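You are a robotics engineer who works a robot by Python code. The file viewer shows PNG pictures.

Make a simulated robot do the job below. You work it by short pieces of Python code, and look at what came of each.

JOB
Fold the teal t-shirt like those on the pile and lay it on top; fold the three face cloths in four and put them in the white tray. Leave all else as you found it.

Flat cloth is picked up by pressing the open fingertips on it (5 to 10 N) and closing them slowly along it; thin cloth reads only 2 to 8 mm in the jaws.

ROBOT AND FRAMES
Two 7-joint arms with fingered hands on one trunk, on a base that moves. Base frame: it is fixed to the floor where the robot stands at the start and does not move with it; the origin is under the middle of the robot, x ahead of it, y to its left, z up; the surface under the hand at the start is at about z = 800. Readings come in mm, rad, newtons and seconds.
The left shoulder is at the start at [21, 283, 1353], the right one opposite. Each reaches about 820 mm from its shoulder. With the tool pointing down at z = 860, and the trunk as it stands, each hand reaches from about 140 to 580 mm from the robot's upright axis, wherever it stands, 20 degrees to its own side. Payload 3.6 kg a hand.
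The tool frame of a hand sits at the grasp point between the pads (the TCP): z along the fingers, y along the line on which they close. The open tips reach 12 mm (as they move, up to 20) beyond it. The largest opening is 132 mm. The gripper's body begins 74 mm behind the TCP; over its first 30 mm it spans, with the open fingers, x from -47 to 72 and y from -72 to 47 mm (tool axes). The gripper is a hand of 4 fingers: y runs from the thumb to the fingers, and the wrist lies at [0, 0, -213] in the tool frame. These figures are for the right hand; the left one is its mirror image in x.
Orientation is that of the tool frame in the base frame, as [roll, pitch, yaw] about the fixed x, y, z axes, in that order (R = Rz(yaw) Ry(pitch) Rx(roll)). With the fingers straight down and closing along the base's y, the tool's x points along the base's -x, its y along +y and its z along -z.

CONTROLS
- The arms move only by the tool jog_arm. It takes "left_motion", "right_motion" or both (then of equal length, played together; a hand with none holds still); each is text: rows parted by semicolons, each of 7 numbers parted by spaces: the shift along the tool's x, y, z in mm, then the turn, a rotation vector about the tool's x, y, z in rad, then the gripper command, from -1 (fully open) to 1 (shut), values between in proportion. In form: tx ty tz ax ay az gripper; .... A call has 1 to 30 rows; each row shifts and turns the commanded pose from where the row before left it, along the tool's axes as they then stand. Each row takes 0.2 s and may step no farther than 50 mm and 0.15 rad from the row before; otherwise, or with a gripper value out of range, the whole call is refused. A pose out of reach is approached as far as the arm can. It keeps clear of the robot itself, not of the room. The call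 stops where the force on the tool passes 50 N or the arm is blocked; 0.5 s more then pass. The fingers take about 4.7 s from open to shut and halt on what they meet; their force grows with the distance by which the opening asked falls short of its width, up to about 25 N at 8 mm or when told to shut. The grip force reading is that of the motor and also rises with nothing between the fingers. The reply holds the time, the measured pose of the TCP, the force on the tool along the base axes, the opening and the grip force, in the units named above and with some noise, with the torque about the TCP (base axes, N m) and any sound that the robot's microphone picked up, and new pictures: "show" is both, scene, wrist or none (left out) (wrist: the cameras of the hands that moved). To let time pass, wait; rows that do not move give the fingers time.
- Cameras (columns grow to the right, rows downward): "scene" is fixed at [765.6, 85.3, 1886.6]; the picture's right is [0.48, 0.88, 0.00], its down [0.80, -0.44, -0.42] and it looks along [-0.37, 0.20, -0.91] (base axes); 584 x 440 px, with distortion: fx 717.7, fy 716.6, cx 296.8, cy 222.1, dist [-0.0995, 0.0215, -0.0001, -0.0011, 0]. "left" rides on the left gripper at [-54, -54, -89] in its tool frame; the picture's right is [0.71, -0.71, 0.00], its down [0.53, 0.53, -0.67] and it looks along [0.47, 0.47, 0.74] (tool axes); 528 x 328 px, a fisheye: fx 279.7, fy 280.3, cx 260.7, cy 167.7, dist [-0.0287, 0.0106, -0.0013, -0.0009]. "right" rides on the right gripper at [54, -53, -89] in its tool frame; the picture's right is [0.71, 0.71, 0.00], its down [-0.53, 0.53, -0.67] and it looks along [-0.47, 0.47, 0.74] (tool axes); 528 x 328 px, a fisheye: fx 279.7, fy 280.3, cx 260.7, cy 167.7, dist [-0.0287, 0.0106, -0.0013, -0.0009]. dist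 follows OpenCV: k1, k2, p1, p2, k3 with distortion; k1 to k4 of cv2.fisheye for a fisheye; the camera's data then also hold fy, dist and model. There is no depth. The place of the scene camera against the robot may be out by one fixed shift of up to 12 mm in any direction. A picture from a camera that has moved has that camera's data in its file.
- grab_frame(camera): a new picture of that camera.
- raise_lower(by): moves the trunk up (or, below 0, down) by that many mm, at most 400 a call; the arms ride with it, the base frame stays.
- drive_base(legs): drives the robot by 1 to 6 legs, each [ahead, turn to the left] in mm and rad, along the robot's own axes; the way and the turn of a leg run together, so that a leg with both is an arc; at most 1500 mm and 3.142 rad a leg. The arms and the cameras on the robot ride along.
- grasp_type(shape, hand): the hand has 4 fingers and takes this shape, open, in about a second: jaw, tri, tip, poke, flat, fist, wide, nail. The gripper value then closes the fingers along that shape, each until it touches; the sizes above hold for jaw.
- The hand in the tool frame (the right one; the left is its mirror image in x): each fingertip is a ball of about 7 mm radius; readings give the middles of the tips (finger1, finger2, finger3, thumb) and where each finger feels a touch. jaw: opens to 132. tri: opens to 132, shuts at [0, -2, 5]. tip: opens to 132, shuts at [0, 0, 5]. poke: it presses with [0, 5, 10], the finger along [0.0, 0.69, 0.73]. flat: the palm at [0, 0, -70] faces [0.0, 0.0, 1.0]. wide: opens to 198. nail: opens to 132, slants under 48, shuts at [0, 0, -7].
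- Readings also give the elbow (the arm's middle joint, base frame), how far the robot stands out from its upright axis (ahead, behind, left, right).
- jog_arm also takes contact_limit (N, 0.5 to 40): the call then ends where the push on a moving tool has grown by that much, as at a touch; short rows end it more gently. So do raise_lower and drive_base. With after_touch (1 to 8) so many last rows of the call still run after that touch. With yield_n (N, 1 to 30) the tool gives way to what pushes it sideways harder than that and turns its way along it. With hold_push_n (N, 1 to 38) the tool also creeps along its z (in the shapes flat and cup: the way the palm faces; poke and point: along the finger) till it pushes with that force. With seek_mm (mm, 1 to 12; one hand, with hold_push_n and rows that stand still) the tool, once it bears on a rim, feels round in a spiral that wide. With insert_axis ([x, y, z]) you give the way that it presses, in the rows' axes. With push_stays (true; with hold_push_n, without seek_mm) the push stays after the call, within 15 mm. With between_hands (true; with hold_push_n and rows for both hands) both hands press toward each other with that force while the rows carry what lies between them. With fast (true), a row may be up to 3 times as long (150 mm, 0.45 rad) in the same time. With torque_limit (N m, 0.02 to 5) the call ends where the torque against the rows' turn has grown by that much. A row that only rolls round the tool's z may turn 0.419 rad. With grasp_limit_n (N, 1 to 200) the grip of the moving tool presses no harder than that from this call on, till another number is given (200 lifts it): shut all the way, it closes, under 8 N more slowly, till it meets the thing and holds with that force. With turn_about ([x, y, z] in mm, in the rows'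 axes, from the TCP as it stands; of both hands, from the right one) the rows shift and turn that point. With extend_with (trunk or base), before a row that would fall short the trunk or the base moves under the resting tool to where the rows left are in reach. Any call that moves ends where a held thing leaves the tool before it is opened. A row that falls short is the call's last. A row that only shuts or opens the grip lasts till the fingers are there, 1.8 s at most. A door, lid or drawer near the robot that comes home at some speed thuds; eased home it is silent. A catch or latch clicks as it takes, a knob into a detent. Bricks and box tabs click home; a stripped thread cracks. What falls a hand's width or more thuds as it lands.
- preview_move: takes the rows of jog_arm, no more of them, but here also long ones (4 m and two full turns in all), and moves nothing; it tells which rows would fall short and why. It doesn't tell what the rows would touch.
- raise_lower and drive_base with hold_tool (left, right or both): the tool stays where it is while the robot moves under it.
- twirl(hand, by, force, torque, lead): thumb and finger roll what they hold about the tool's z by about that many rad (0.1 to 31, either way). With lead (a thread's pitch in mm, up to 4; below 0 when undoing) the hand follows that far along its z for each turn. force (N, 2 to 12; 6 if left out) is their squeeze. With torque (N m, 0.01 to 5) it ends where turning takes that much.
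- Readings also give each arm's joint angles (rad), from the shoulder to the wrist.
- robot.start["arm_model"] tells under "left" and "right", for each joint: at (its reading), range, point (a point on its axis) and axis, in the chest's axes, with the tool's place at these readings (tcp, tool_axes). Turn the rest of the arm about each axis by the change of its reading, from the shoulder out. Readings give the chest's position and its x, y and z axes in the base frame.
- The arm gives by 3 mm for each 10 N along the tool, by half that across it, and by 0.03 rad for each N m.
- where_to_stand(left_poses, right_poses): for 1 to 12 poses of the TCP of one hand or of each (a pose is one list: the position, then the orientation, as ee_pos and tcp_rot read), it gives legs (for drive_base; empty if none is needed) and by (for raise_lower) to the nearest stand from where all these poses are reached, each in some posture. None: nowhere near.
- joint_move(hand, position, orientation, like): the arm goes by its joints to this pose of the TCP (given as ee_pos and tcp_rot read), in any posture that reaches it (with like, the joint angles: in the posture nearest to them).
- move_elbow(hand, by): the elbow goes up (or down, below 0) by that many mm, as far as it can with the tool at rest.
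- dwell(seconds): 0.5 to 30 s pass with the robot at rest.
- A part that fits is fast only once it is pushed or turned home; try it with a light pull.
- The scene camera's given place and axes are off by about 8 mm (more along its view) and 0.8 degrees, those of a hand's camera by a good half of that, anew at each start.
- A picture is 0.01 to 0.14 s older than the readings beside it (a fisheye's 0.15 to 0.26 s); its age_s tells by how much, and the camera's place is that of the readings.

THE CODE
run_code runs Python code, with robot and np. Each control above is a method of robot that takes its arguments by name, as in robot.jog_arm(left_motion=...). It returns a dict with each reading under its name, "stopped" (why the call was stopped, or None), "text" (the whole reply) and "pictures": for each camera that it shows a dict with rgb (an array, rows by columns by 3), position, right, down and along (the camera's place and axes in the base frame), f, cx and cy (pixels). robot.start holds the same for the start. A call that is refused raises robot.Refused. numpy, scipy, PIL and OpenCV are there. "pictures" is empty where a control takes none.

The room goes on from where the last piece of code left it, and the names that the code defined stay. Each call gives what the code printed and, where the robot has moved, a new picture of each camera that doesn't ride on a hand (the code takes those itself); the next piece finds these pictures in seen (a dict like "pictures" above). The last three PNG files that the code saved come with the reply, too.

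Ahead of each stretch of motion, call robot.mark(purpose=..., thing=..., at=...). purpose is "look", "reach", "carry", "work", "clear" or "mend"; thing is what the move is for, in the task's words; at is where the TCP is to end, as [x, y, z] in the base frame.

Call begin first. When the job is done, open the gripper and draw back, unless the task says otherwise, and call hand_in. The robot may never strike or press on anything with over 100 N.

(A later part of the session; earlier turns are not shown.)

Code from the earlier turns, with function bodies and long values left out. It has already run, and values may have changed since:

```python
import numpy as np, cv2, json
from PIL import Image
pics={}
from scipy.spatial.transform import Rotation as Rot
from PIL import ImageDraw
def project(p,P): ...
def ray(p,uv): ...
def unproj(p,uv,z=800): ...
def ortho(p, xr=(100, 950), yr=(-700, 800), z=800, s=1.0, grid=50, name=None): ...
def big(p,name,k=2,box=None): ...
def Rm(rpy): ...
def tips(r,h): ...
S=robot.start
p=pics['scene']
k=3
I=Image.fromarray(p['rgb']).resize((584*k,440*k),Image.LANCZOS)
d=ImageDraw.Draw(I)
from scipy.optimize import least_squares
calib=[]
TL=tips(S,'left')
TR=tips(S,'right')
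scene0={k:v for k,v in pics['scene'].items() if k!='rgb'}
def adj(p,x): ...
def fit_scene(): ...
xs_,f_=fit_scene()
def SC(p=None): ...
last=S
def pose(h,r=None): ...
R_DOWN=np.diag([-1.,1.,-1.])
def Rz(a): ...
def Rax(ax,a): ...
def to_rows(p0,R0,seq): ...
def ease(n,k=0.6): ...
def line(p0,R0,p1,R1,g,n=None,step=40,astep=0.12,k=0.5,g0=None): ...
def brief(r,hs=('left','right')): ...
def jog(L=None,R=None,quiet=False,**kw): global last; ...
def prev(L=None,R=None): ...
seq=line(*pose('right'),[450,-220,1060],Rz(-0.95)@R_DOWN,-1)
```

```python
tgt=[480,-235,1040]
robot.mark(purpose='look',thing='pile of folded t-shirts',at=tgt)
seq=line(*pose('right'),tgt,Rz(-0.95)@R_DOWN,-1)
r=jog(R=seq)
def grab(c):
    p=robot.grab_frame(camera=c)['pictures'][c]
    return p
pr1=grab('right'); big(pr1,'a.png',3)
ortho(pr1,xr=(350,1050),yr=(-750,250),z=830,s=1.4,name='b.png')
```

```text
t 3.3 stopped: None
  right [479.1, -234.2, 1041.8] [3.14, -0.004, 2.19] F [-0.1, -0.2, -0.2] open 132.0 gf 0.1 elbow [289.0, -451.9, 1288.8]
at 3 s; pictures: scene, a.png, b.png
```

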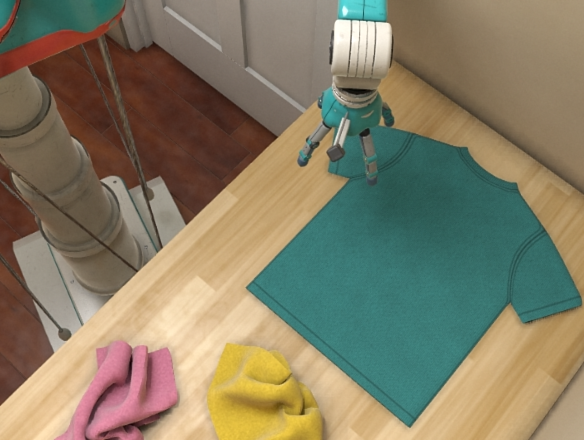

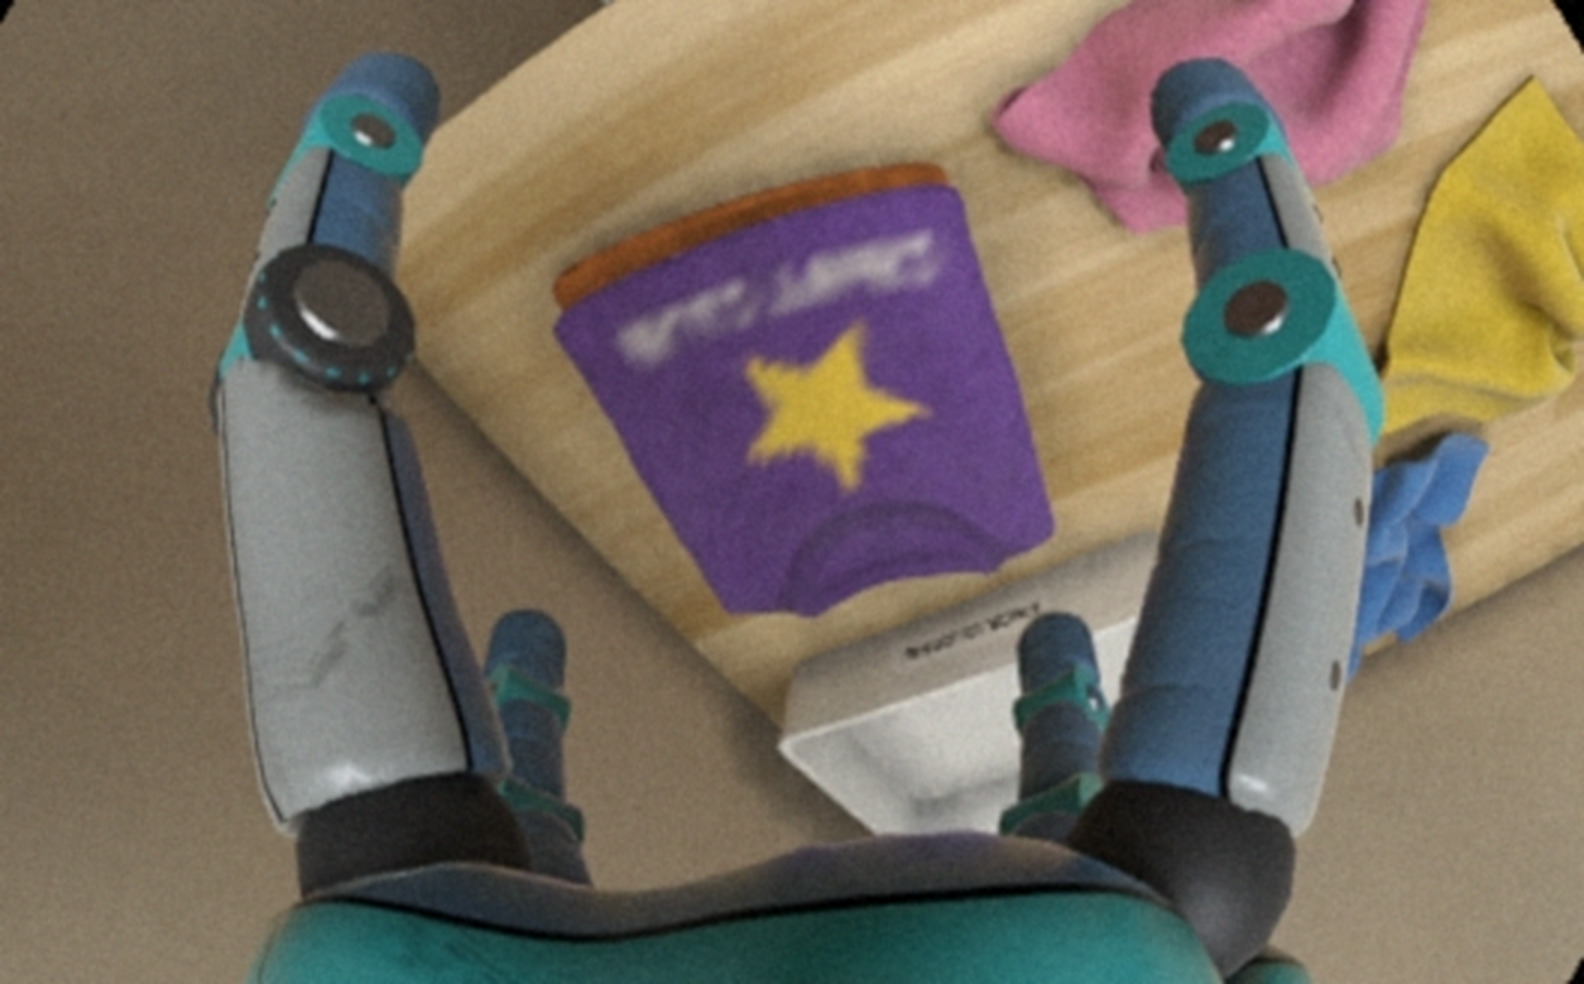

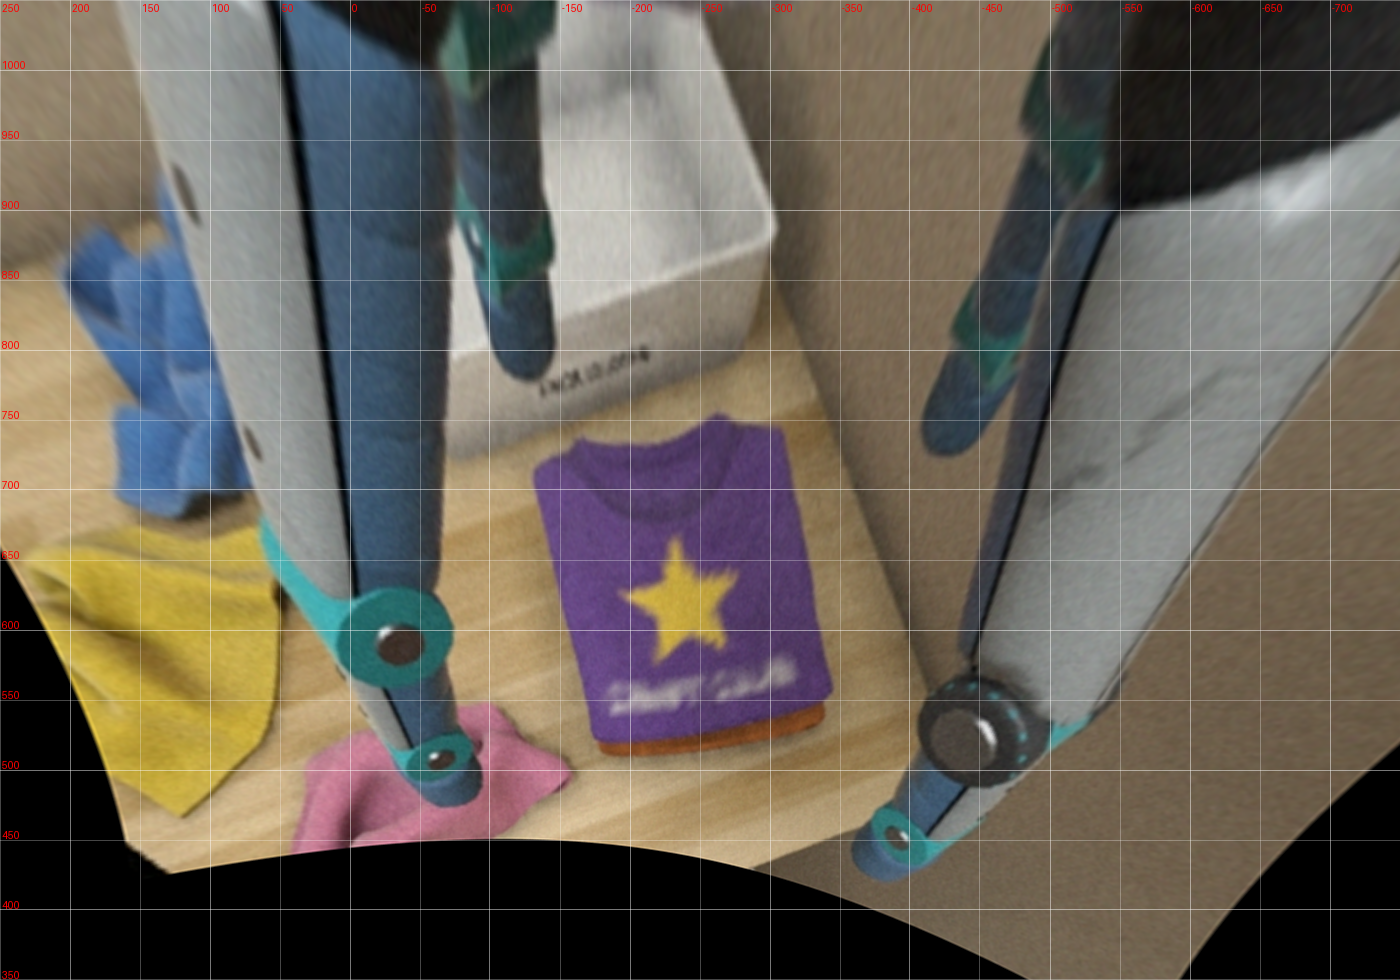

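```python
pts=unproj(SC(),[(0,406),(318,103),(394,60),(583,195),(583,366),(532,439)],800)
print(pts.round(0))
d=pts[1]-pts[0]; print(np.arctan2(-d[0],d[1]))
d=pts[3]-pts[2]; print(np.arctan2(d[1],d[0]))
A=0.341
RT=Rz(A)
def W(u,v,z): return RT@np.array([u,v,z],float)
def T(P): return np.asarray(P,float)@RT
print(T(pts).round(0))
print('door etc',T(unproj(SC(),[(153,43),(277,137),(136,51),(126,49),(108,37)],0)).round(0))
def tview(p,ur=(250,950),vr=(-620,620),z=800,s=1.2,grid=50,name=None):
    q=dict(p)
    for k in ['position','right','down','along']: q[k]=T(p[k])
    return ortho(q,ur,vr,z,s,grid,name)
tview(SC(),name='a.png'); tview(pr1,name='b.png'); tview(pics['right'],name='c.png')
def P6(u,v,z,yaw=0): return list(W(u,v,z))+[np.pi,0,np.pi+A+yaw]
for L,R in [([P6(855,395,812)],[P6(765,80,812)]),([P6(760,420,812)],[P6(760,80,812)]),([P6(680,395,812)],[P6(600,80,812)]),(None,[P6(790,-430,830)]),([P6(855,395,812)],None)]:
    a={}
    if L:a['left_poses']=L
    if R:a['right_poses']=R
    print(robot.where_to_stand(**a)['text'])
```

```text
[[ 398. -207.  800.]
 [ 146.  481.  800.]
 [ 127.  655.  800.]
 [ 525.  799.  800.]
 [ 766.  613.  800.]
 [ 818.  476.  800.]]
0.3502069016341337
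0.34564639498190447
[[ 305. -328.  800.]
 [ 299.  405.  800.]
 [ 339.  575.  800.]
 [ 762.  577.  800.]
 [ 927.  321.  800.]
 [ 930.  175.  800.]]
door etc [[-596.  644.    0.]
 [ -48.  654.    0.]
 [-613.  584.    0.]
 [-644.  568.    0.]
 [-727.  561.   -0.]]
legs: None
by: None
legs: [[0.0, 0.983], [270.4, 0.0], [0.0, -0.721]]
by: -300.0
legs: [[0.0, 0.983], [270.4, 0.0], [0.0, -0.983]]
by: -300.0
legs: [[225.0, 0.0], [0.0, 0.524]]
by: -300.0
legs: [[0.0, 0.785], [212.1, 0.0], [0.0, -1.047]]
by: -300.0
at 3 s; pictures: scene, a.png, b.png, c.png
```

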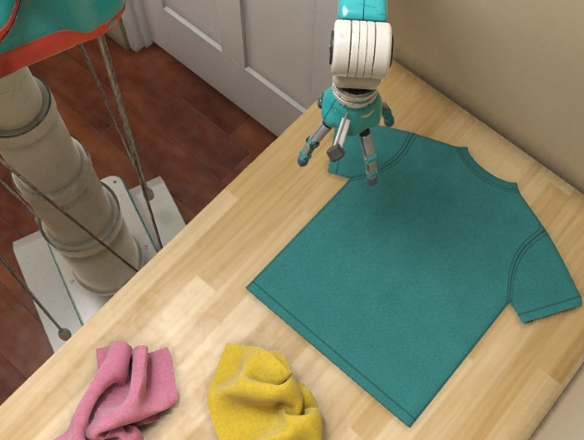

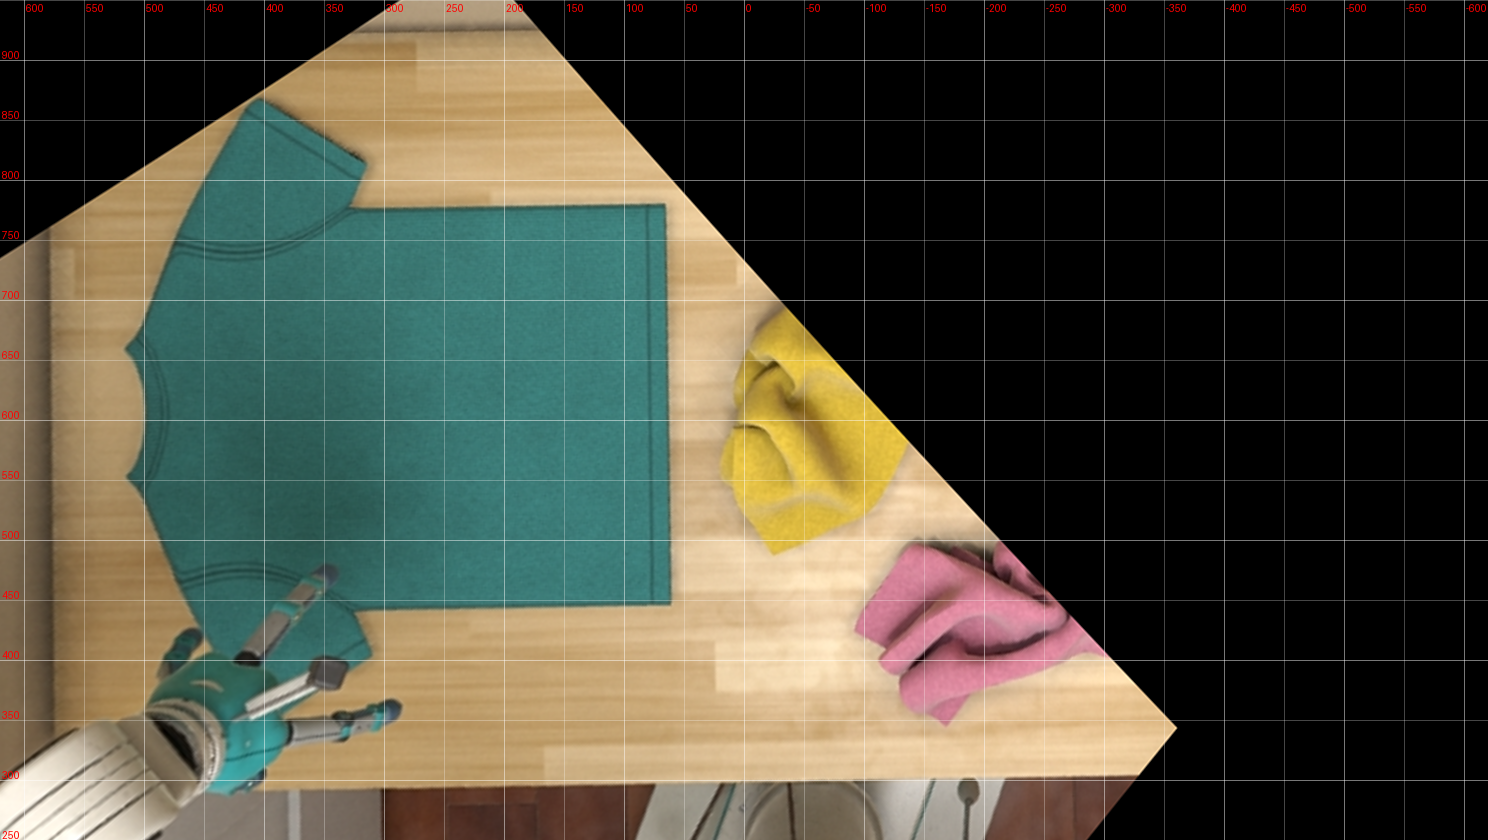

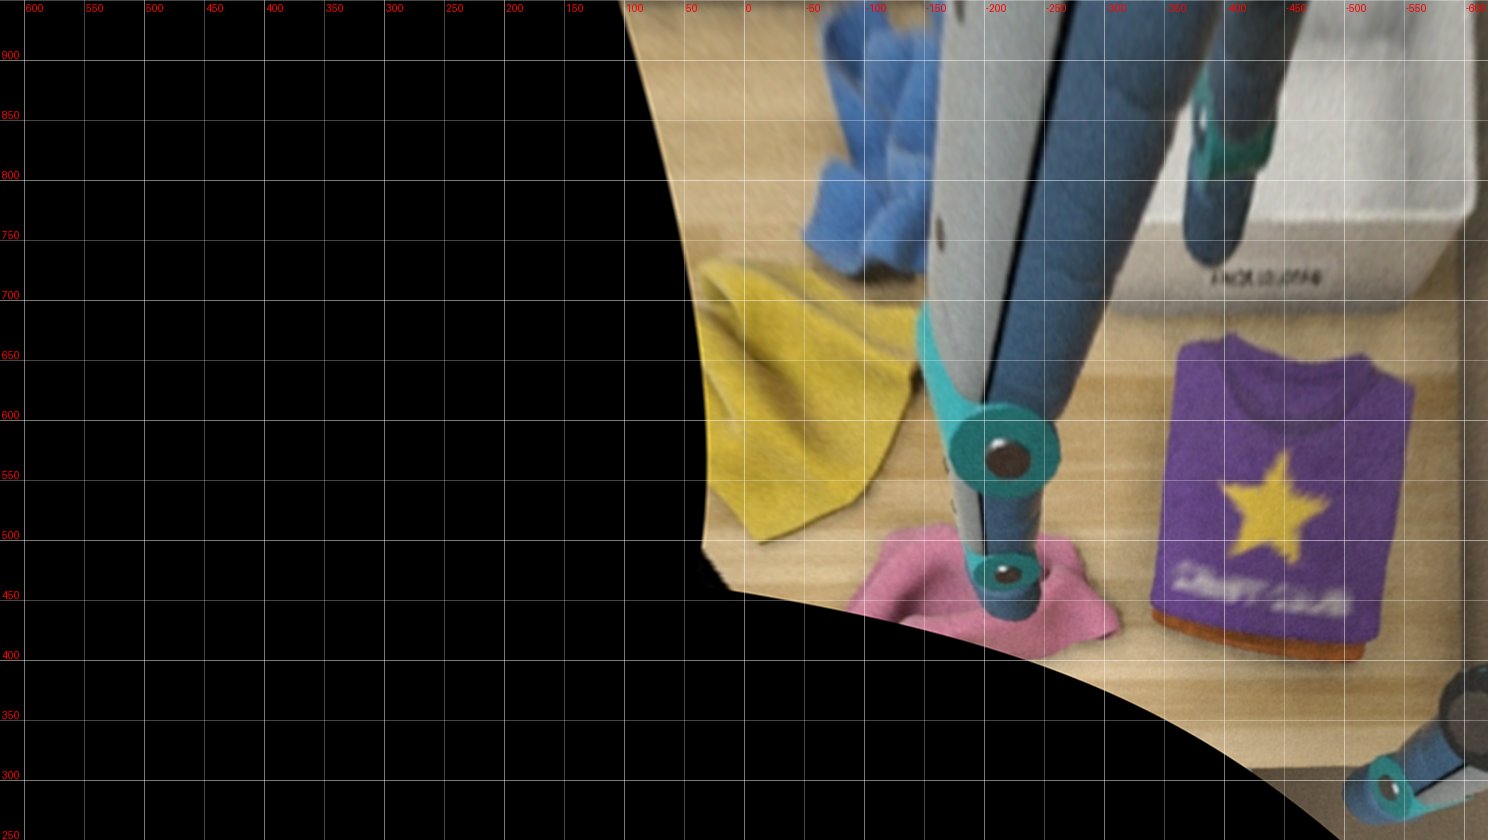

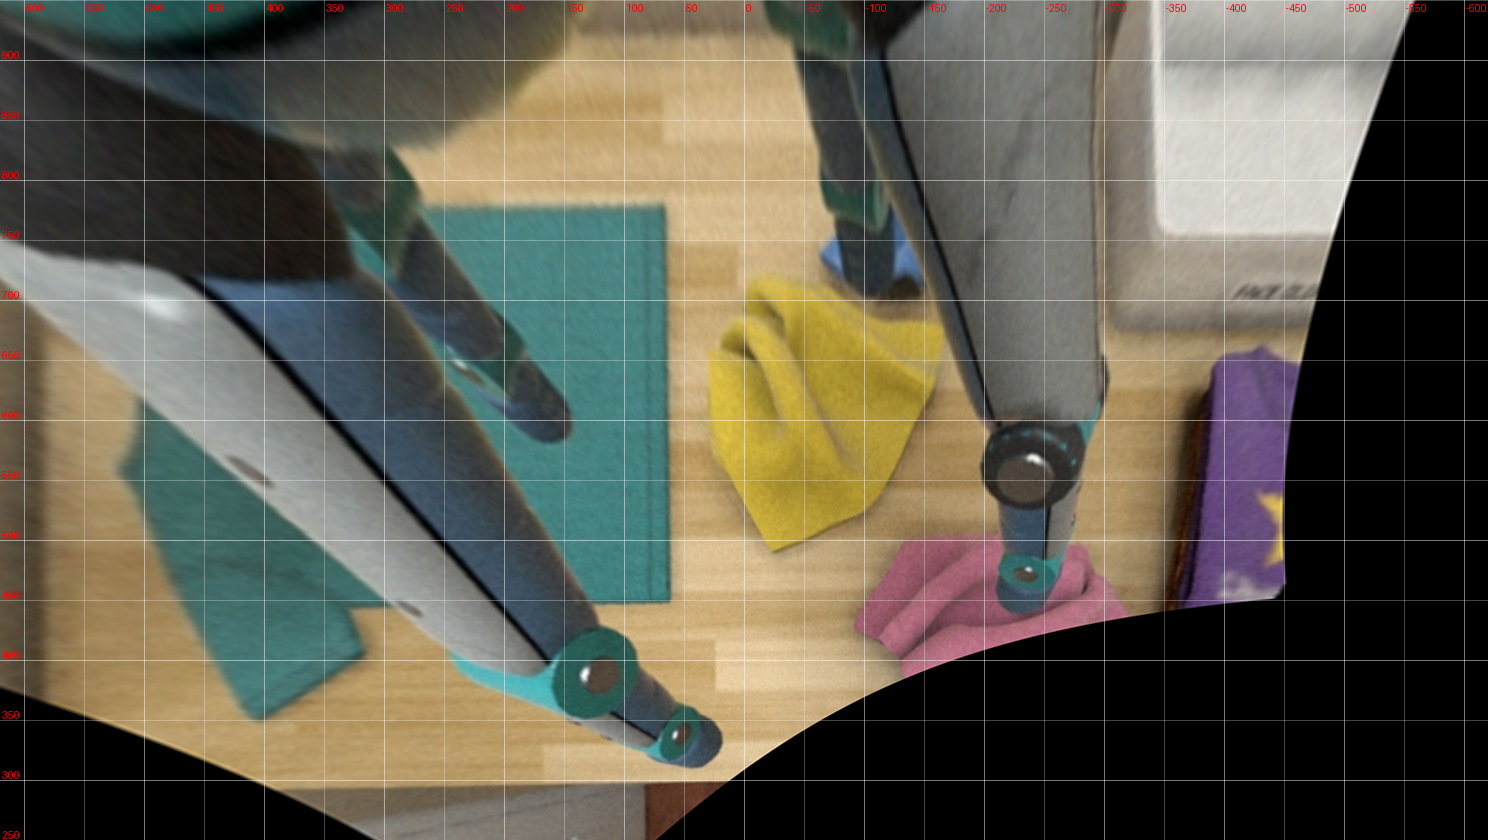

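```python
A=0.349; RT=Rz(A)
def planeview(p,O,ex,ey,w,h,s=1.0):
    a=np.arange(0,w,1/s); b=np.arange(0,h,1/s)
    B,Aa=np.meshgrid(b,a,indexing='ij')
    P=np.array(O)[None,None]+Aa[...,None]*np.array(ex)+B[...,None]*np.array(ey)
    U=project(p,P).astype(np.float32)
    return cv2.remap(p['rgb'],U[...,0],U[...,1],cv2.INTER_CUBIC)
ims=[planeview(p,W(-900,580,1500),W(1,0,0),[0,0,-1],1800,1500,0.45) for p in (pics['left'],SC())]
I=Image.fromarray(np.hstack(ims)); d=ImageDraw.Draw(I,'RGBA')
for j in range(2):
    for u in range(-800,900,200):
        c=(u+900)*0.45+j*ims[0].shape[1]; d.line([(c,0),(c,I.height)],fill=(255,255,0,90)); d.text((c+2,2),str(u),fill='red')
for z in range(0,1500,200):
    r_=(1500-z)*0.45; d.line([(0,r_),(I.width,r_)],fill=(255,255,0,90)); d.text((2,r_-10),str(z),fill='red')
I.save('a.png')
big(SC(),'b.png',4,(0,0,260,400))
AM=S['arm_model']
def fk(h,q):
    m=AM[h]; R=np.eye(3); t=np.zeros(3); pts=[]; axs=[]
    for i in range(7):
        P=np.array(m['point'][i]); a=np.array(m['axis'][i]); a=a/np.linalg.norm(a)
        pts.append(R@P+t); axs.append(R@a)
        Ri=Rot.from_rotvec(a*(q[i]-m['at'][i])).as_matrix()
        t=R@(P-Ri@P)+t; R=R@Ri
    return R@np.array(m['tcp'])+t, R@np.array(m['tool_axes']).T, np.array(pts), np.array(axs)
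def chest(r=None):
    r=r or last
    return np.array(r['chest position']),np.array(r['chest axes']).T
cp,cR=chest()
p_,R_,pts,_=fk('right',last['right_joint angles']); print(cp+cR@p_,last['right_ee_pos'],cp+cR@pts[3],last['right_elbow'])
print(last['text'])
```

```text
[ 478.77041809 -234.16206661 1043.83394041] [479.1, -234.2, 1041.8] [ 289.24458131 -451.71975843 1288.95212066] [289.0, -451.9, 1288.8]
time_s: 3.3
left_ee_pos: [326.1, 421.5, 981.3]
left_tcp_rot: [3.141, 0.002, 3.14]
left_wrist_force: [0.2, 0.3, -0.1]
left_torque: [-0.05, 0.03, -0.02]
left_opening: 132.0
left_grasp_force: 0.1
left_shape: jaw
left_fingertips: [[-72.2, 0.0, 4.4], [-0.5, 72.9, 4.8], [72.2, -0.3, 5.0], [-0.1, -73.5, 5.6]]
left_joint angles: [0.075, 1.072, -0.29, 2.023, 1.035, -1.614, 2.122]
left_elbow: [66.0, 551.9, 1197.9]
right_ee_pos: [479.1, -234.2, 1041.8]
right_tcp_rot: [3.14, -0.004, 2.19]
right_wrist_force: [-0.1, -0.2, -0.2]
right_torque: [0.03, -0.02, 0.0]
right_opening: 132.0
right_grasp_force: 0.1
right_shape: jaw
right_fingertips: [[72.4, -0.3, 4.5], [-0.4, 72.0, 5.5], [-71.7, -0.3, 5.4], [-0.2, -72.9, 4.2]]
right_joint angles: [1.079, 0.859, -1.147, 1.625, 1.339, -1.478, 0.33]
right_elbow: [289.0, -451.9, 1288.8]
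right joints allow a turn about the tool's z of: [2.967, -3.316]
trunk travel left (down, up): [-628.0, 47.0]
robot x, y, heading: [-0.3, 1.9, -0.003]
stands out: [550.0, 250.0, 630.0, 520.0]
chest position: [1.3, 0.1, 1350.8]
chest axes: [[1.0, 0.0, -0.0014], [0.0, 1.0, -0.0001], [0.0014, 0.0001, 1.0]]
at 3 s; pictures: a.png, b.png
```

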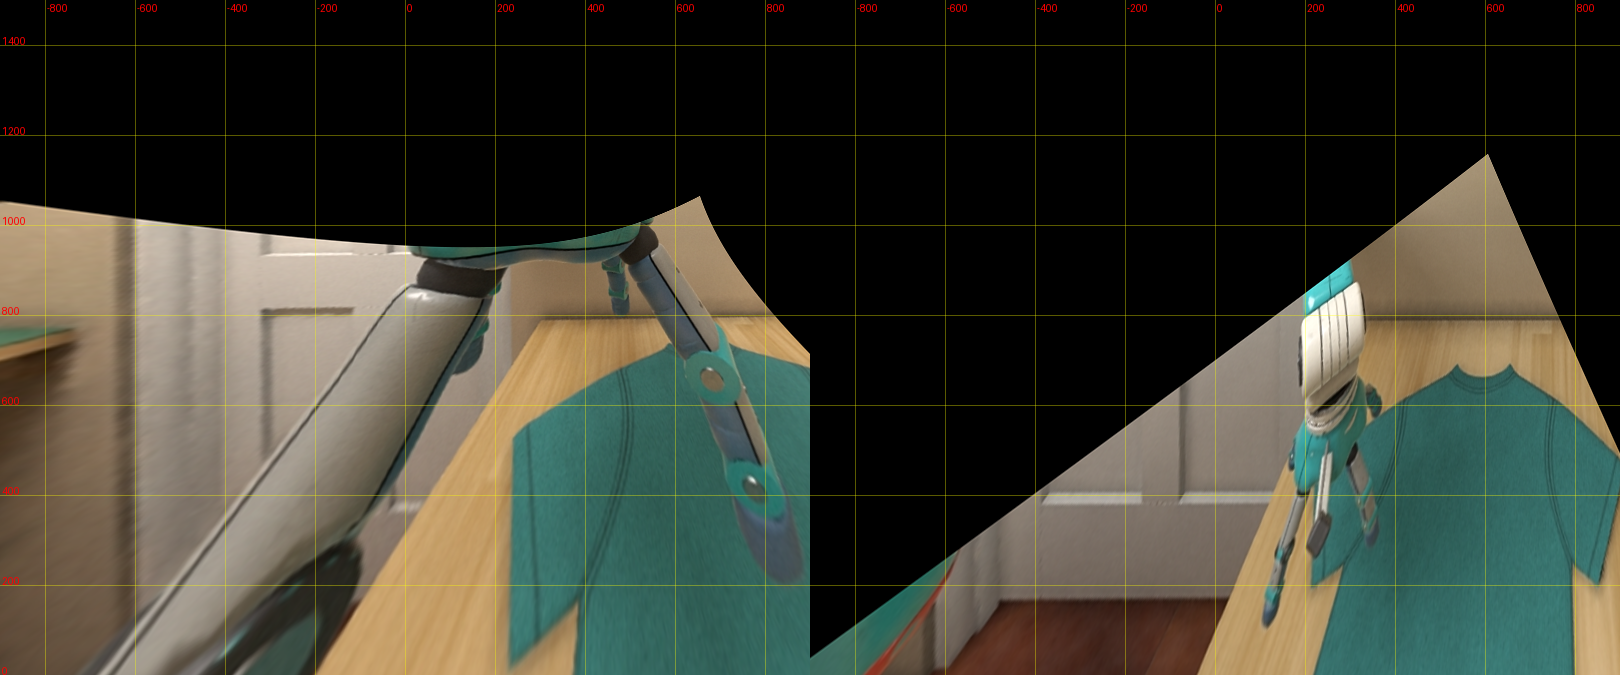

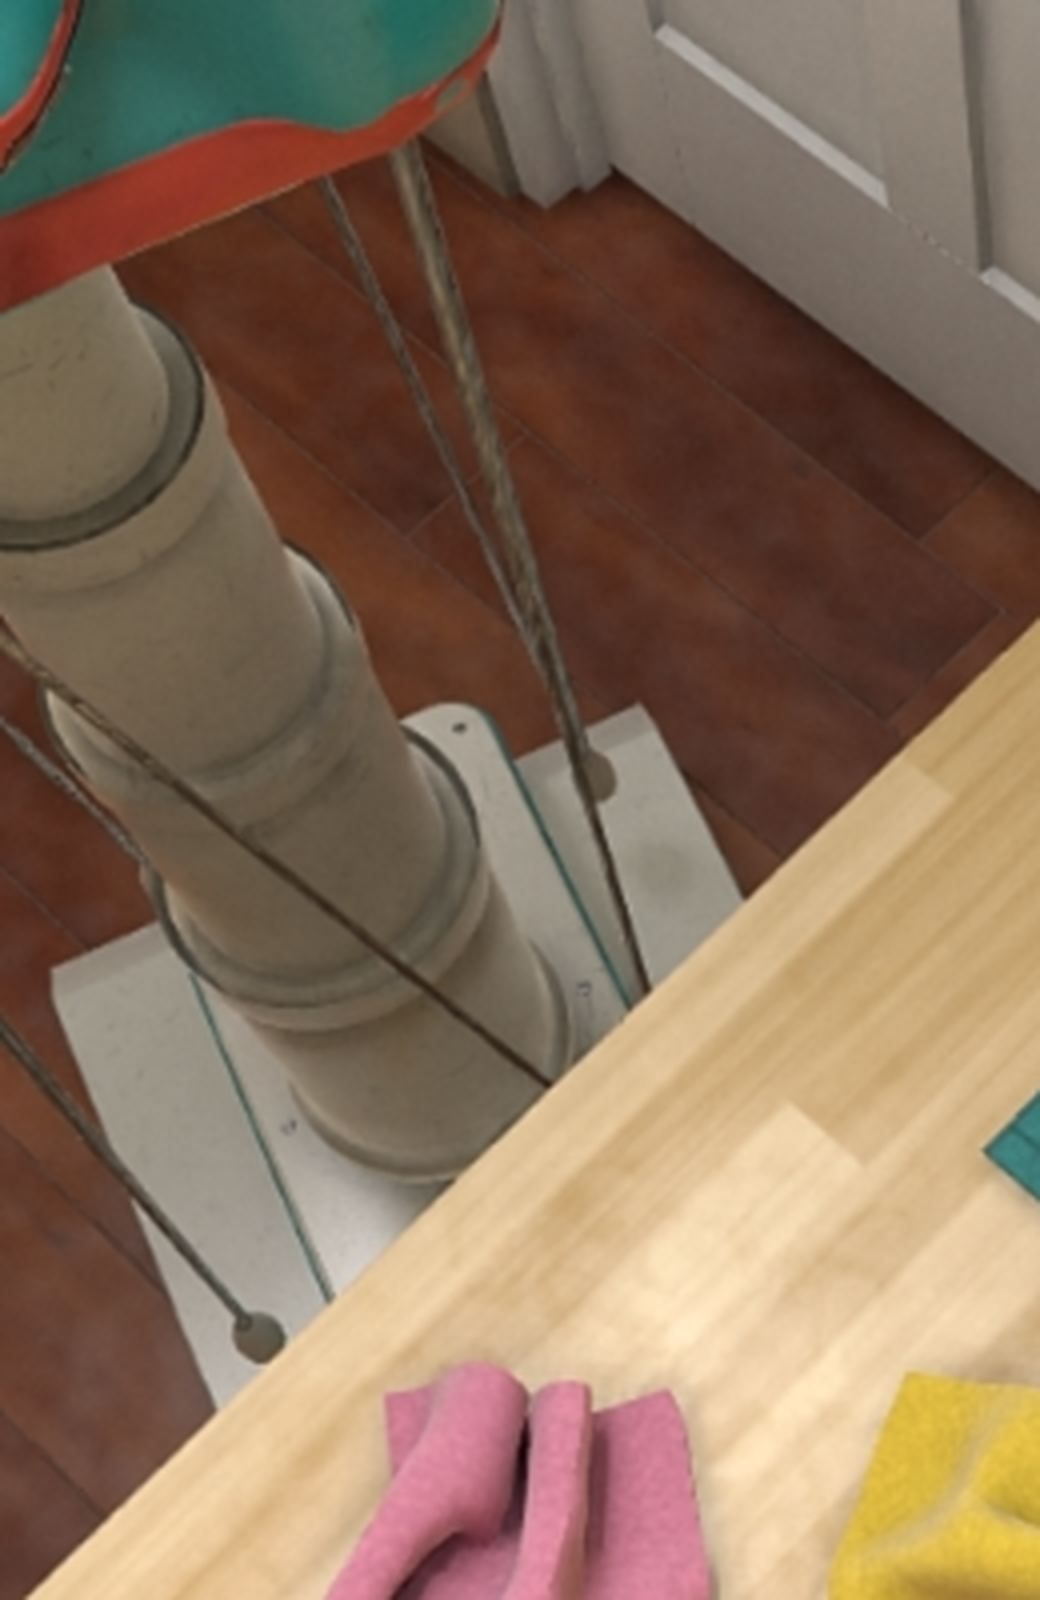

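```python
def jac(h,q):
    p,R,pts,axs=fk(h,q)
    J=np.zeros((6,7))
    for i in range(7):
        J[:3,i]=np.cross(axs[i],p-pts[i])/300; J[3:,i]=axs[i]
    return p,R,pts,J
def ik_step(h,q,pt,Rt,iters=8,qn=None,kn=0):
    q=np.array(q,float); rg=np.array(AM[h]['range'])
    for it in range(iters):
        p,R,pts,J=jac(h,q)
        e=np.r_[(pt-p)/300,Rot.from_matrix(Rt@R.T).as_rotvec()]
        Ji=J.T@np.linalg.inv(J@J.T+1e-4*np.eye(6))
        dq=Ji@e
        if qn is not None and it<iters-3: dq+=(np.eye(7)-Ji@J)@(qn-q)*kn
        m=np.abs(dq).max()
        if m>0.3: dq*=0.3/m
        q=np.clip(q+dq,rg[:,0]+0.02,rg[:,1]-0.02)
    p,R,pts,_=fk(h,q)
    return q,np.linalg.norm(pt-p),np.linalg.norm(Rot.from_matrix(Rt@R.T).as_rotvec()),pts
def sim(h,seq,q0=None,ch=None):
    cp,cR=ch or chest(); q=np.array(q0 if q0 is not None else last[h+'_joint angles']); out=[]
    for (P,R,g) in seq:
        q,e,ea,pts=ik_step(h,q,cR.T@(P-cp),cR.T@R)
        out.append((q.copy(),e,ea,cp+pts@cR.T))
    return out
o=sim('right',seq,S['right_joint angles'])
print(o[-1][0].round(3),o[-1][3][3].round(0),'true',last['right_joint angles'],last['right_elbow'])
```

```text
[ 1.085  0.856 -1.165  1.614  1.34  -1.466  0.327] [ 290. -451. 1290.] true [1.079, 0.859, -1.147, 1.625, 1.339, -1.478, 0.33] [289.0, -451.9, 1288.8]
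at 3 s; pictures: none, as the robot has not moved
```

```python
def swivel(h,pts):
    s,e,w=pts[1],pts[3],pts[5]
    n=(w-s)/np.linalg.norm(w-s); dn=np.array([0,0,-1.])+np.array([-0.3,0,0]); dn-=n*(dn@n); dn/=np.linalg.norm(dn)
    out=np.cross(dn,n) 
    if (out[1]>0)!=(h=='left'): out=-out
    return np.arctan2((e-s)@out,(e-s)@dn)
def ik_sw(h,P,R,sw,q0=None,ch=None):
    cp,cR=ch or chest(); pt=cR.T@(np.array(P)-cp); Rt=cR.T@R; rg=np.array(AM[h]['range'])
    q0=np.array(q0 if q0 is not None else last[h+'_joint angles'],float)
    def res(q):
        p,Rr,pts,_=fk(h,q)
        return np.r_[(p-pt),300*Rot.from_matrix(Rt@Rr.T).as_rotvec(),30*(swivel(h,pts)-sw)]
    r=least_squares(res,np.clip(q0,rg[:,0]+0.06,rg[:,1]-0.06),bounds=(rg[:,0]+0.05,rg[:,1]-0.05))
    p,Rr,pts,_=fk(h,r.x)
    return r.x,np.linalg.norm(r.fun[:6]),cp+pts@cR.T
def jpath(h,q0,q1,n=6):
    cp,cR=chest()
    for s in np.linspace(0,1,n):
        p,R,pts,_=fk(h,np.array(q0)*(1-s)+np.array(q1)*s)
        print('   tcp',T(cp+cR@p).round(0),'elbow',T(cp+cR@pts[3]).round(0),'wrist',T(cp+cR@pts[5]).round(0),'tz',(cR@R[:,2]).round(2))
RF=Rz(-np.pi/2)@R_DOWN
for h,P,R,sw in [('left',[300,200,960],RF,0.2),('right',[275,-120,960],Rz(-0.7)@R_DOWN,0.45)]:
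    print(h,'now sw',swivel(h,fk(h,last[h+'_joint angles'])[2]))
    q,e,pts=ik_sw(h,P,R,sw); print(h,q.round(2),e,pts[3].round(0)); jpath(h,last[h+'_joint angles'],q)
```

```text
left now sw 1.1300629702397318
left [ 0.23  0.48 -0.62  2.14  0.57 -1.96  0.91] 4.3245643636603 [ 117.  409. 1081.]
   tcp [450. 285. 983.] elbow [ 251.  496. 1198.] wrist [ 450.  285. 1196.] tz [ 0.  0. -1.]
   tcp [431. 249. 965.] elbow [ 253.  472. 1168.] wrist [ 435.  248. 1178.] tz [-0.02 -0.   -1.  ]
   tcp [411. 210. 953.] elbow [ 254.  445. 1140.] wrist [ 418.  208. 1166.] tz [-0.03 -0.   -1.  ]
   tcp [391. 169. 948.] elbow [ 254.  414. 1117.] wrist [ 398.  167. 1160.] tz [-0.03 -0.   -1.  ]
   tcp [371. 127. 949.] elbow [ 252.  380. 1097.] wrist [ 376.  126. 1162.] tz [-0.02 -0.   -1.  ]
   tcp [351.  86. 957.] elbow [ 250.  344. 1081.] wrist [ 350.   88. 1170.] tz [ 0.01 -0.01 -1.  ]
right now sw 1.51115874565221
right [ 0.37  0.39 -0.88  2.11  0.58 -1.96  0.32] 2.8299835314192943 [ 159. -372. 1083.]
   tcp [ 370. -384. 1044.] elbow [ 117. -523. 1289.] wrist [ 369. -385. 1257.] tz [ 0.    0.01 -1.  ]
   tcp [ 334. -344. 1002.] elbow [ 112. -508. 1241.] wrist [ 345. -338. 1215.] tz [-0.04 -0.04 -1.  ]
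   tcp [ 301. -304.  974.] elbow [  98. -488. 1194.] wrist [ 314. -295. 1187.] tz [-0.04 -0.06 -1.  ]
   tcp [ 270. -266.  959.] elbow [  78. -464. 1151.] wrist [ 281. -259. 1171.] tz [-0.04 -0.05 -1.  ]
   tcp [ 242. -233.  954.] elbow [  52. -436. 1114.] wrist [ 248. -229. 1167.] tz [-0.02 -0.03 -1.  ]
   tcp [ 218. -207.  958.] elbow [  22. -403. 1083.] wrist [ 217. -208. 1171.] tz [ 0.    0.01 -1.  ]
at 3 s; pictures: none, as the robot has not moved
```

```python
def rpy(R): return [float(v) for v in Rot.from_matrix(R).as_euler('xyz')]
def jmove(h,P,R,q):
    global last
    r=robot.joint_move(hand=h,position=[float(v) for v in P],orientation=rpy(R),like=[float(v) for v in q]); last=r; brief(r,[h]); print('  q',r[h+'_joint angles']); return r
P=[285,-120,915]; R=Rz(-0.7)@R_DOWN
q,e,pts=ik_sw('right',P,R,0.55); print(q.round(2),e,pts[3].round(0)); jpath('right',last['right_joint angles'],q)
robot.mark(purpose='look',thing='room for the base under the table, on the way to the teal t-shirt',at=P)
r=jmove('right',P,R,q)
pr2=grab('right'); big(pr2,'a.png',3)
```

```text
[ 0.2   0.24 -0.75  1.97  0.33 -1.92  0.04] 1.4404794224267788e-13 [ 106. -335. 1055.]
   tcp [ 370. -384. 1044.] elbow [ 117. -523. 1289.] wrist [ 369. -385. 1257.] tz [ 0.    0.01 -1.  ]
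   tcp [ 340. -342.  991.] elbow [ 110. -502. 1228.] wrist [ 347. -337. 1204.] tz [-0.02 -0.03 -1.  ]
   tcp [ 311. -300.  954.] elbow [  91. -474. 1171.] wrist [ 317. -294. 1167.] tz [-0.02 -0.04 -1.  ]
   tcp [ 283. -261.  930.] elbow [  62. -439. 1121.] wrist [ 286. -257. 1143.] tz [-0.01 -0.02 -1.  ]
   tcp [ 255. -230.  919.] elbow [  25. -398. 1082.] wrist [ 255. -229. 1132.] tz [ 0.   -0.01 -1.  ]
   tcp [ 227. -210.  915.] elbow [ -15. -351. 1055.] wrist [ 227. -210. 1128.] tz [ 0.  0. -1.]
t 5.6 stopped: None
  right [284.9, -119.9, 915.3] [3.141, 0.004, 2.443] F [0.1, 0.2, 0.1] open 132.0 gf 0.0 elbow [106.1, -336.0, 1055.1]
  q [0.201, 0.246, -0.757, 1.977, 0.33, -1.927, 0.044]
at 6 s; pictures: scene, a.png
```

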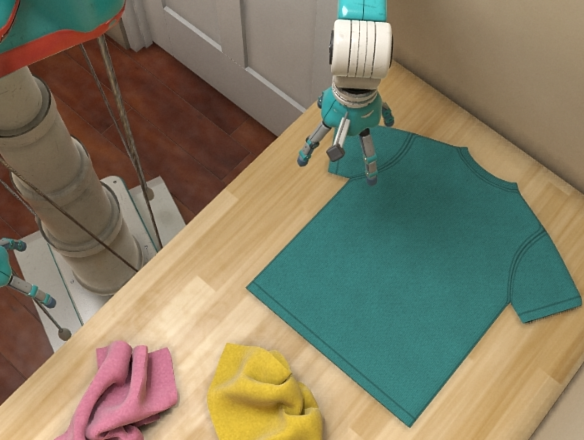

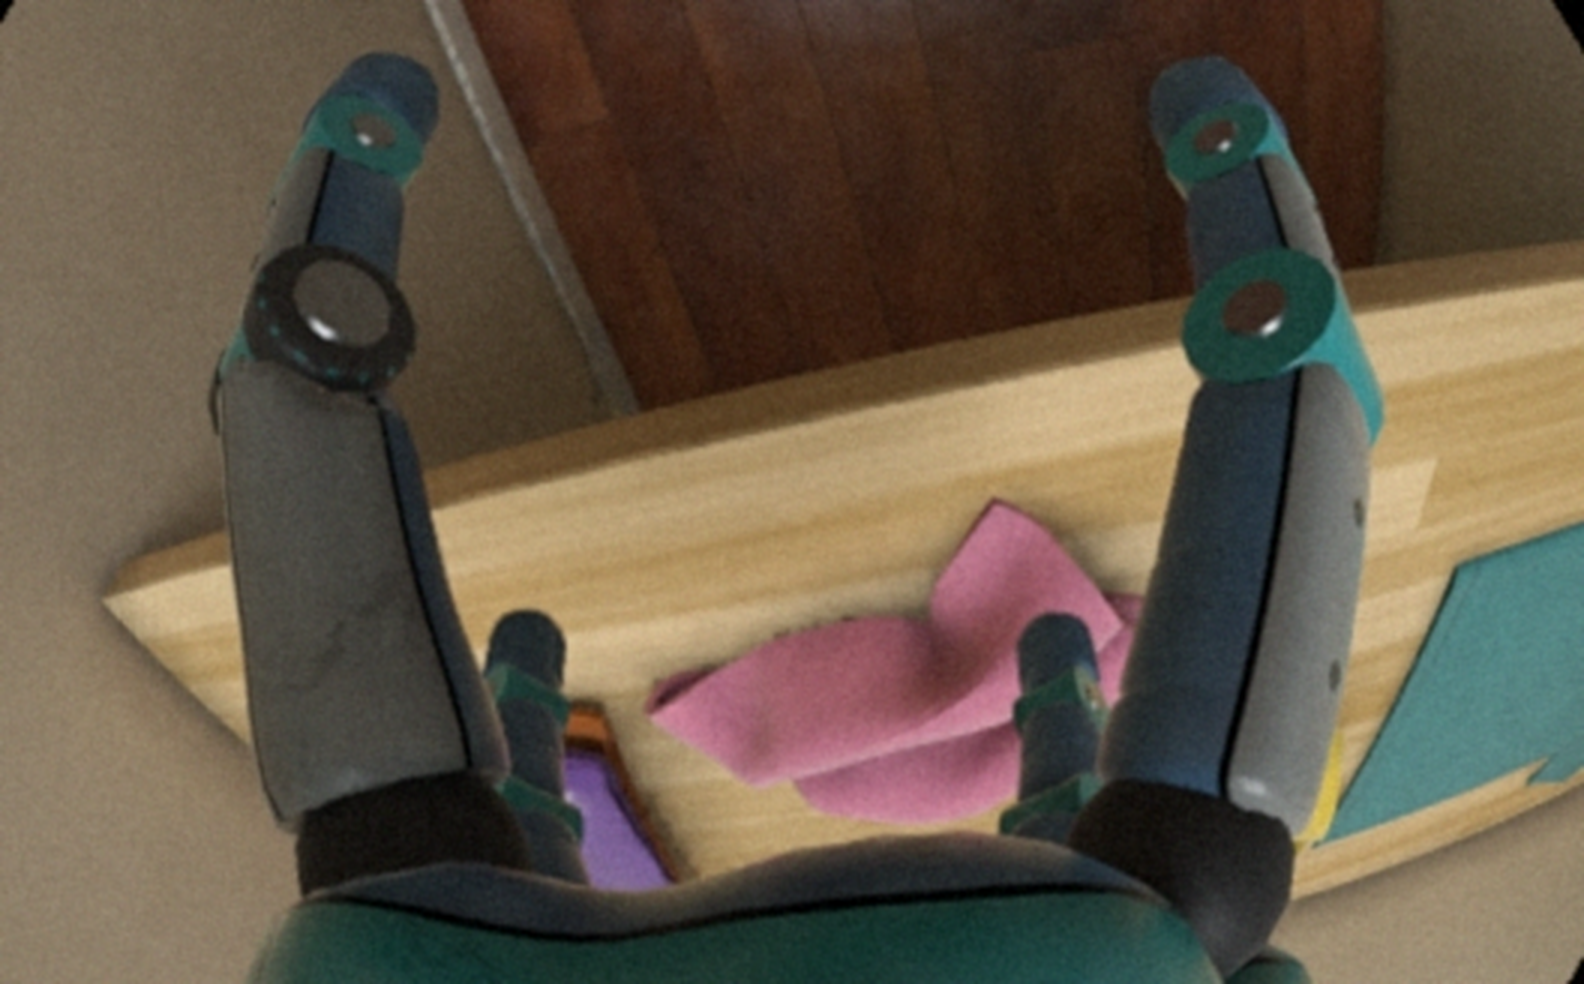

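```python
sc=SC()
def plane_of(p,a,b):
    D=ray(p,[a,b]); n=np.cross(D[0],D[1]); n/=np.linalg.norm(n); return n,n@p['position']
n1,d1=plane_of(sc,(405/4-.5,150/4-.5),(645/4-.5,1000/4-.5))
n2,d2=plane_of(sc,(0,630/4-.5),(550/4-.5,1085/4-.5))
n2m=n2*np.array([1,-1,1])
for z in [100,300,500,760,800,900,1000,1100,1150]:
    xy=np.linalg.solve(np.array([n1[:2],n2m[:2]]),[d1-n1[2]*z,d2-n2m[2]*z]); print(z,xy.round(0),project(sc,[xy[0],xy[1],z]).round(0)*4)
# column silhouette
I=Image.fromarray(sc['rgb']).crop((0,0,260,400)).resize((780,1200),Image.LANCZOS); d=ImageDraw.Draw(I)
for z,rr in [(400,90),(600,80),(800,75),(1000,70)]:
    th=np.linspace(0,6.283,60); U=(project(sc,np.c_[rr*np.cos(th),rr*np.sin(th),np.full(60,z)])+.5)*3
    d.line([tuple(u) for u in U],fill='yellow'); d.text(tuple(U[0]),f'{z} r{rr}',fill='yellow')
I.save('a.png')
for z in [1050,1100,1150]:
    print(z,unproj(sc,np.array([(0,305),(150,245),(330,178),(400,145),(470,95),(498,50)])/4,z).round(0).tolist())
print('wall right',T(unproj(pr2,np.array([(462,0),(640,410)])/3,0)).round(0),'left',T(unproj(pr2,np.array([(1383,0),(1380,260)])/3,0)).round(0))
print('table corner',T(unproj(pr2,np.array([(103,597),(700,433),(1500,288)])/3,800)).round(0))
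```

```text
100 [-703.  240.] [428. 240.]
300 [-611.  234.] [404. 160.]
500 [-519.  229.] [380.  60.]
760 [-400.  222.] [ 332. -112.]
800 [-381.  221.] [ 324. -144.]
900 [-335.  218.] [ 300. -236.]
1000 [-289.  215.] [ 272. -340.]
1100 [-243.  212.] [ 236. -460.]
1150 [-220.  211.] [ 220. -532.]
1050 [[34.0, 10.0, 1050.0], [35.0, 67.0, 1050.0], [38.0, 136.0, 1050.0], [36.0, 164.0, 1050.0], [26.0, 196.0, 1050.0], [11.0, 213.0, 1050.0]]
1100 [[78.0, 14.0, 1100.0], [79.0, 68.0, 1100.0], [81.0, 133.0, 1100.0], [80.0, 159.0, 1100.0], [70.0, 189.0, 1100.0], [56.0, 206.0, 1100.0]]
1150 [[122.0, 19.0, 1150.0], [123.0, 69.0, 1150.0], [125.0, 130.0, 1150.0], [123.0, 155.0, 1150.0], [115.0, 183.0, 1150.0], [102.0, 198.0, 1150.0]]
wall right [[ 150. -589.    0.]
 [ 794. -584.   -0.]] left [[361. 579.   0.]
 [775. 597.   0.]]
table corner [[ 305. -590.  800.]
 [ 296. -255.  800.]
 [ 297.   32.  800.]]
at 6 s; pictures: a.png
```

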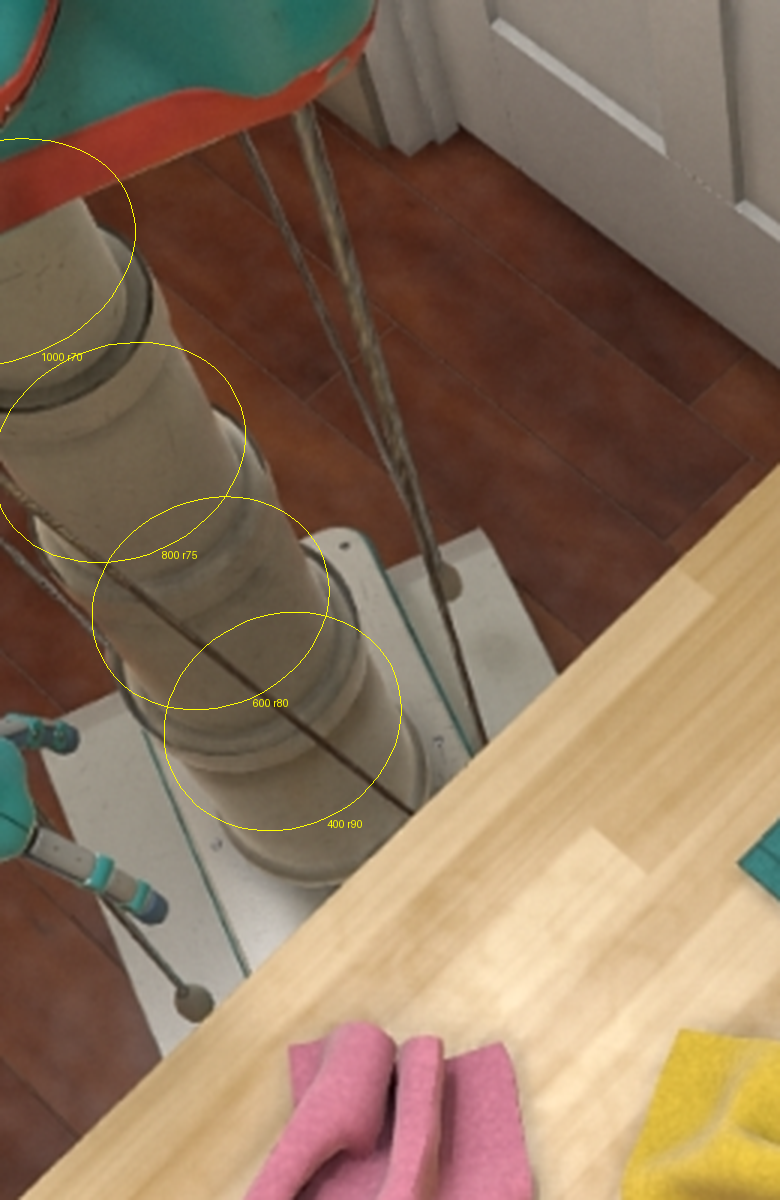

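```python
def tri(obs):
    M=np.zeros((3,3)); b=np.zeros(3); L=[]
    for p,uv in obs:
        d=ray(p,[uv])[0]; Pm=np.eye(3)-np.outer(d,d); M+=Pm; b+=Pm@p['position']; L.append((p['position'],Pm))
    X=np.linalg.solve(M,b)
    return X,[round(float(np.linalg.norm(Pm@(X-o))),1) for o,Pm in L]
ims=[]
for z in (825,840,855):
    ims.append(np.hstack([tview(p,ur=(370,720),vr=(-570,-290),z=z,s=1.5) for p in (pr1,pics['right'],pr2)]))
I=Image.fromarray(np.vstack(ims)); d=ImageDraw.Draw(I,'RGBA')
for j in range(3):
    for u in range(400,720,50):
        r_=j*ims[0].shape[0]+(720-u)*1.5; d.line([(0,r_),(I.width,r_)],fill=(255,255,255,90)); d.text((2,r_-10),str(u),fill='red')
    for v in range(-550,-290,50):
        c=j*420+(-290-v)*1.5; d.line([(c,0),(c,I.height)],fill=(255,255,255,90)); d.text((c,2),str(v),fill='red')
I.save('a.png')
big(pr2,'b.png',10,(175,220,245,305))
big(pics['right'],'c.png',6,(0,0,100,260))
```

```text
at 6 s; pictures: a.png, b.png, c.png
```

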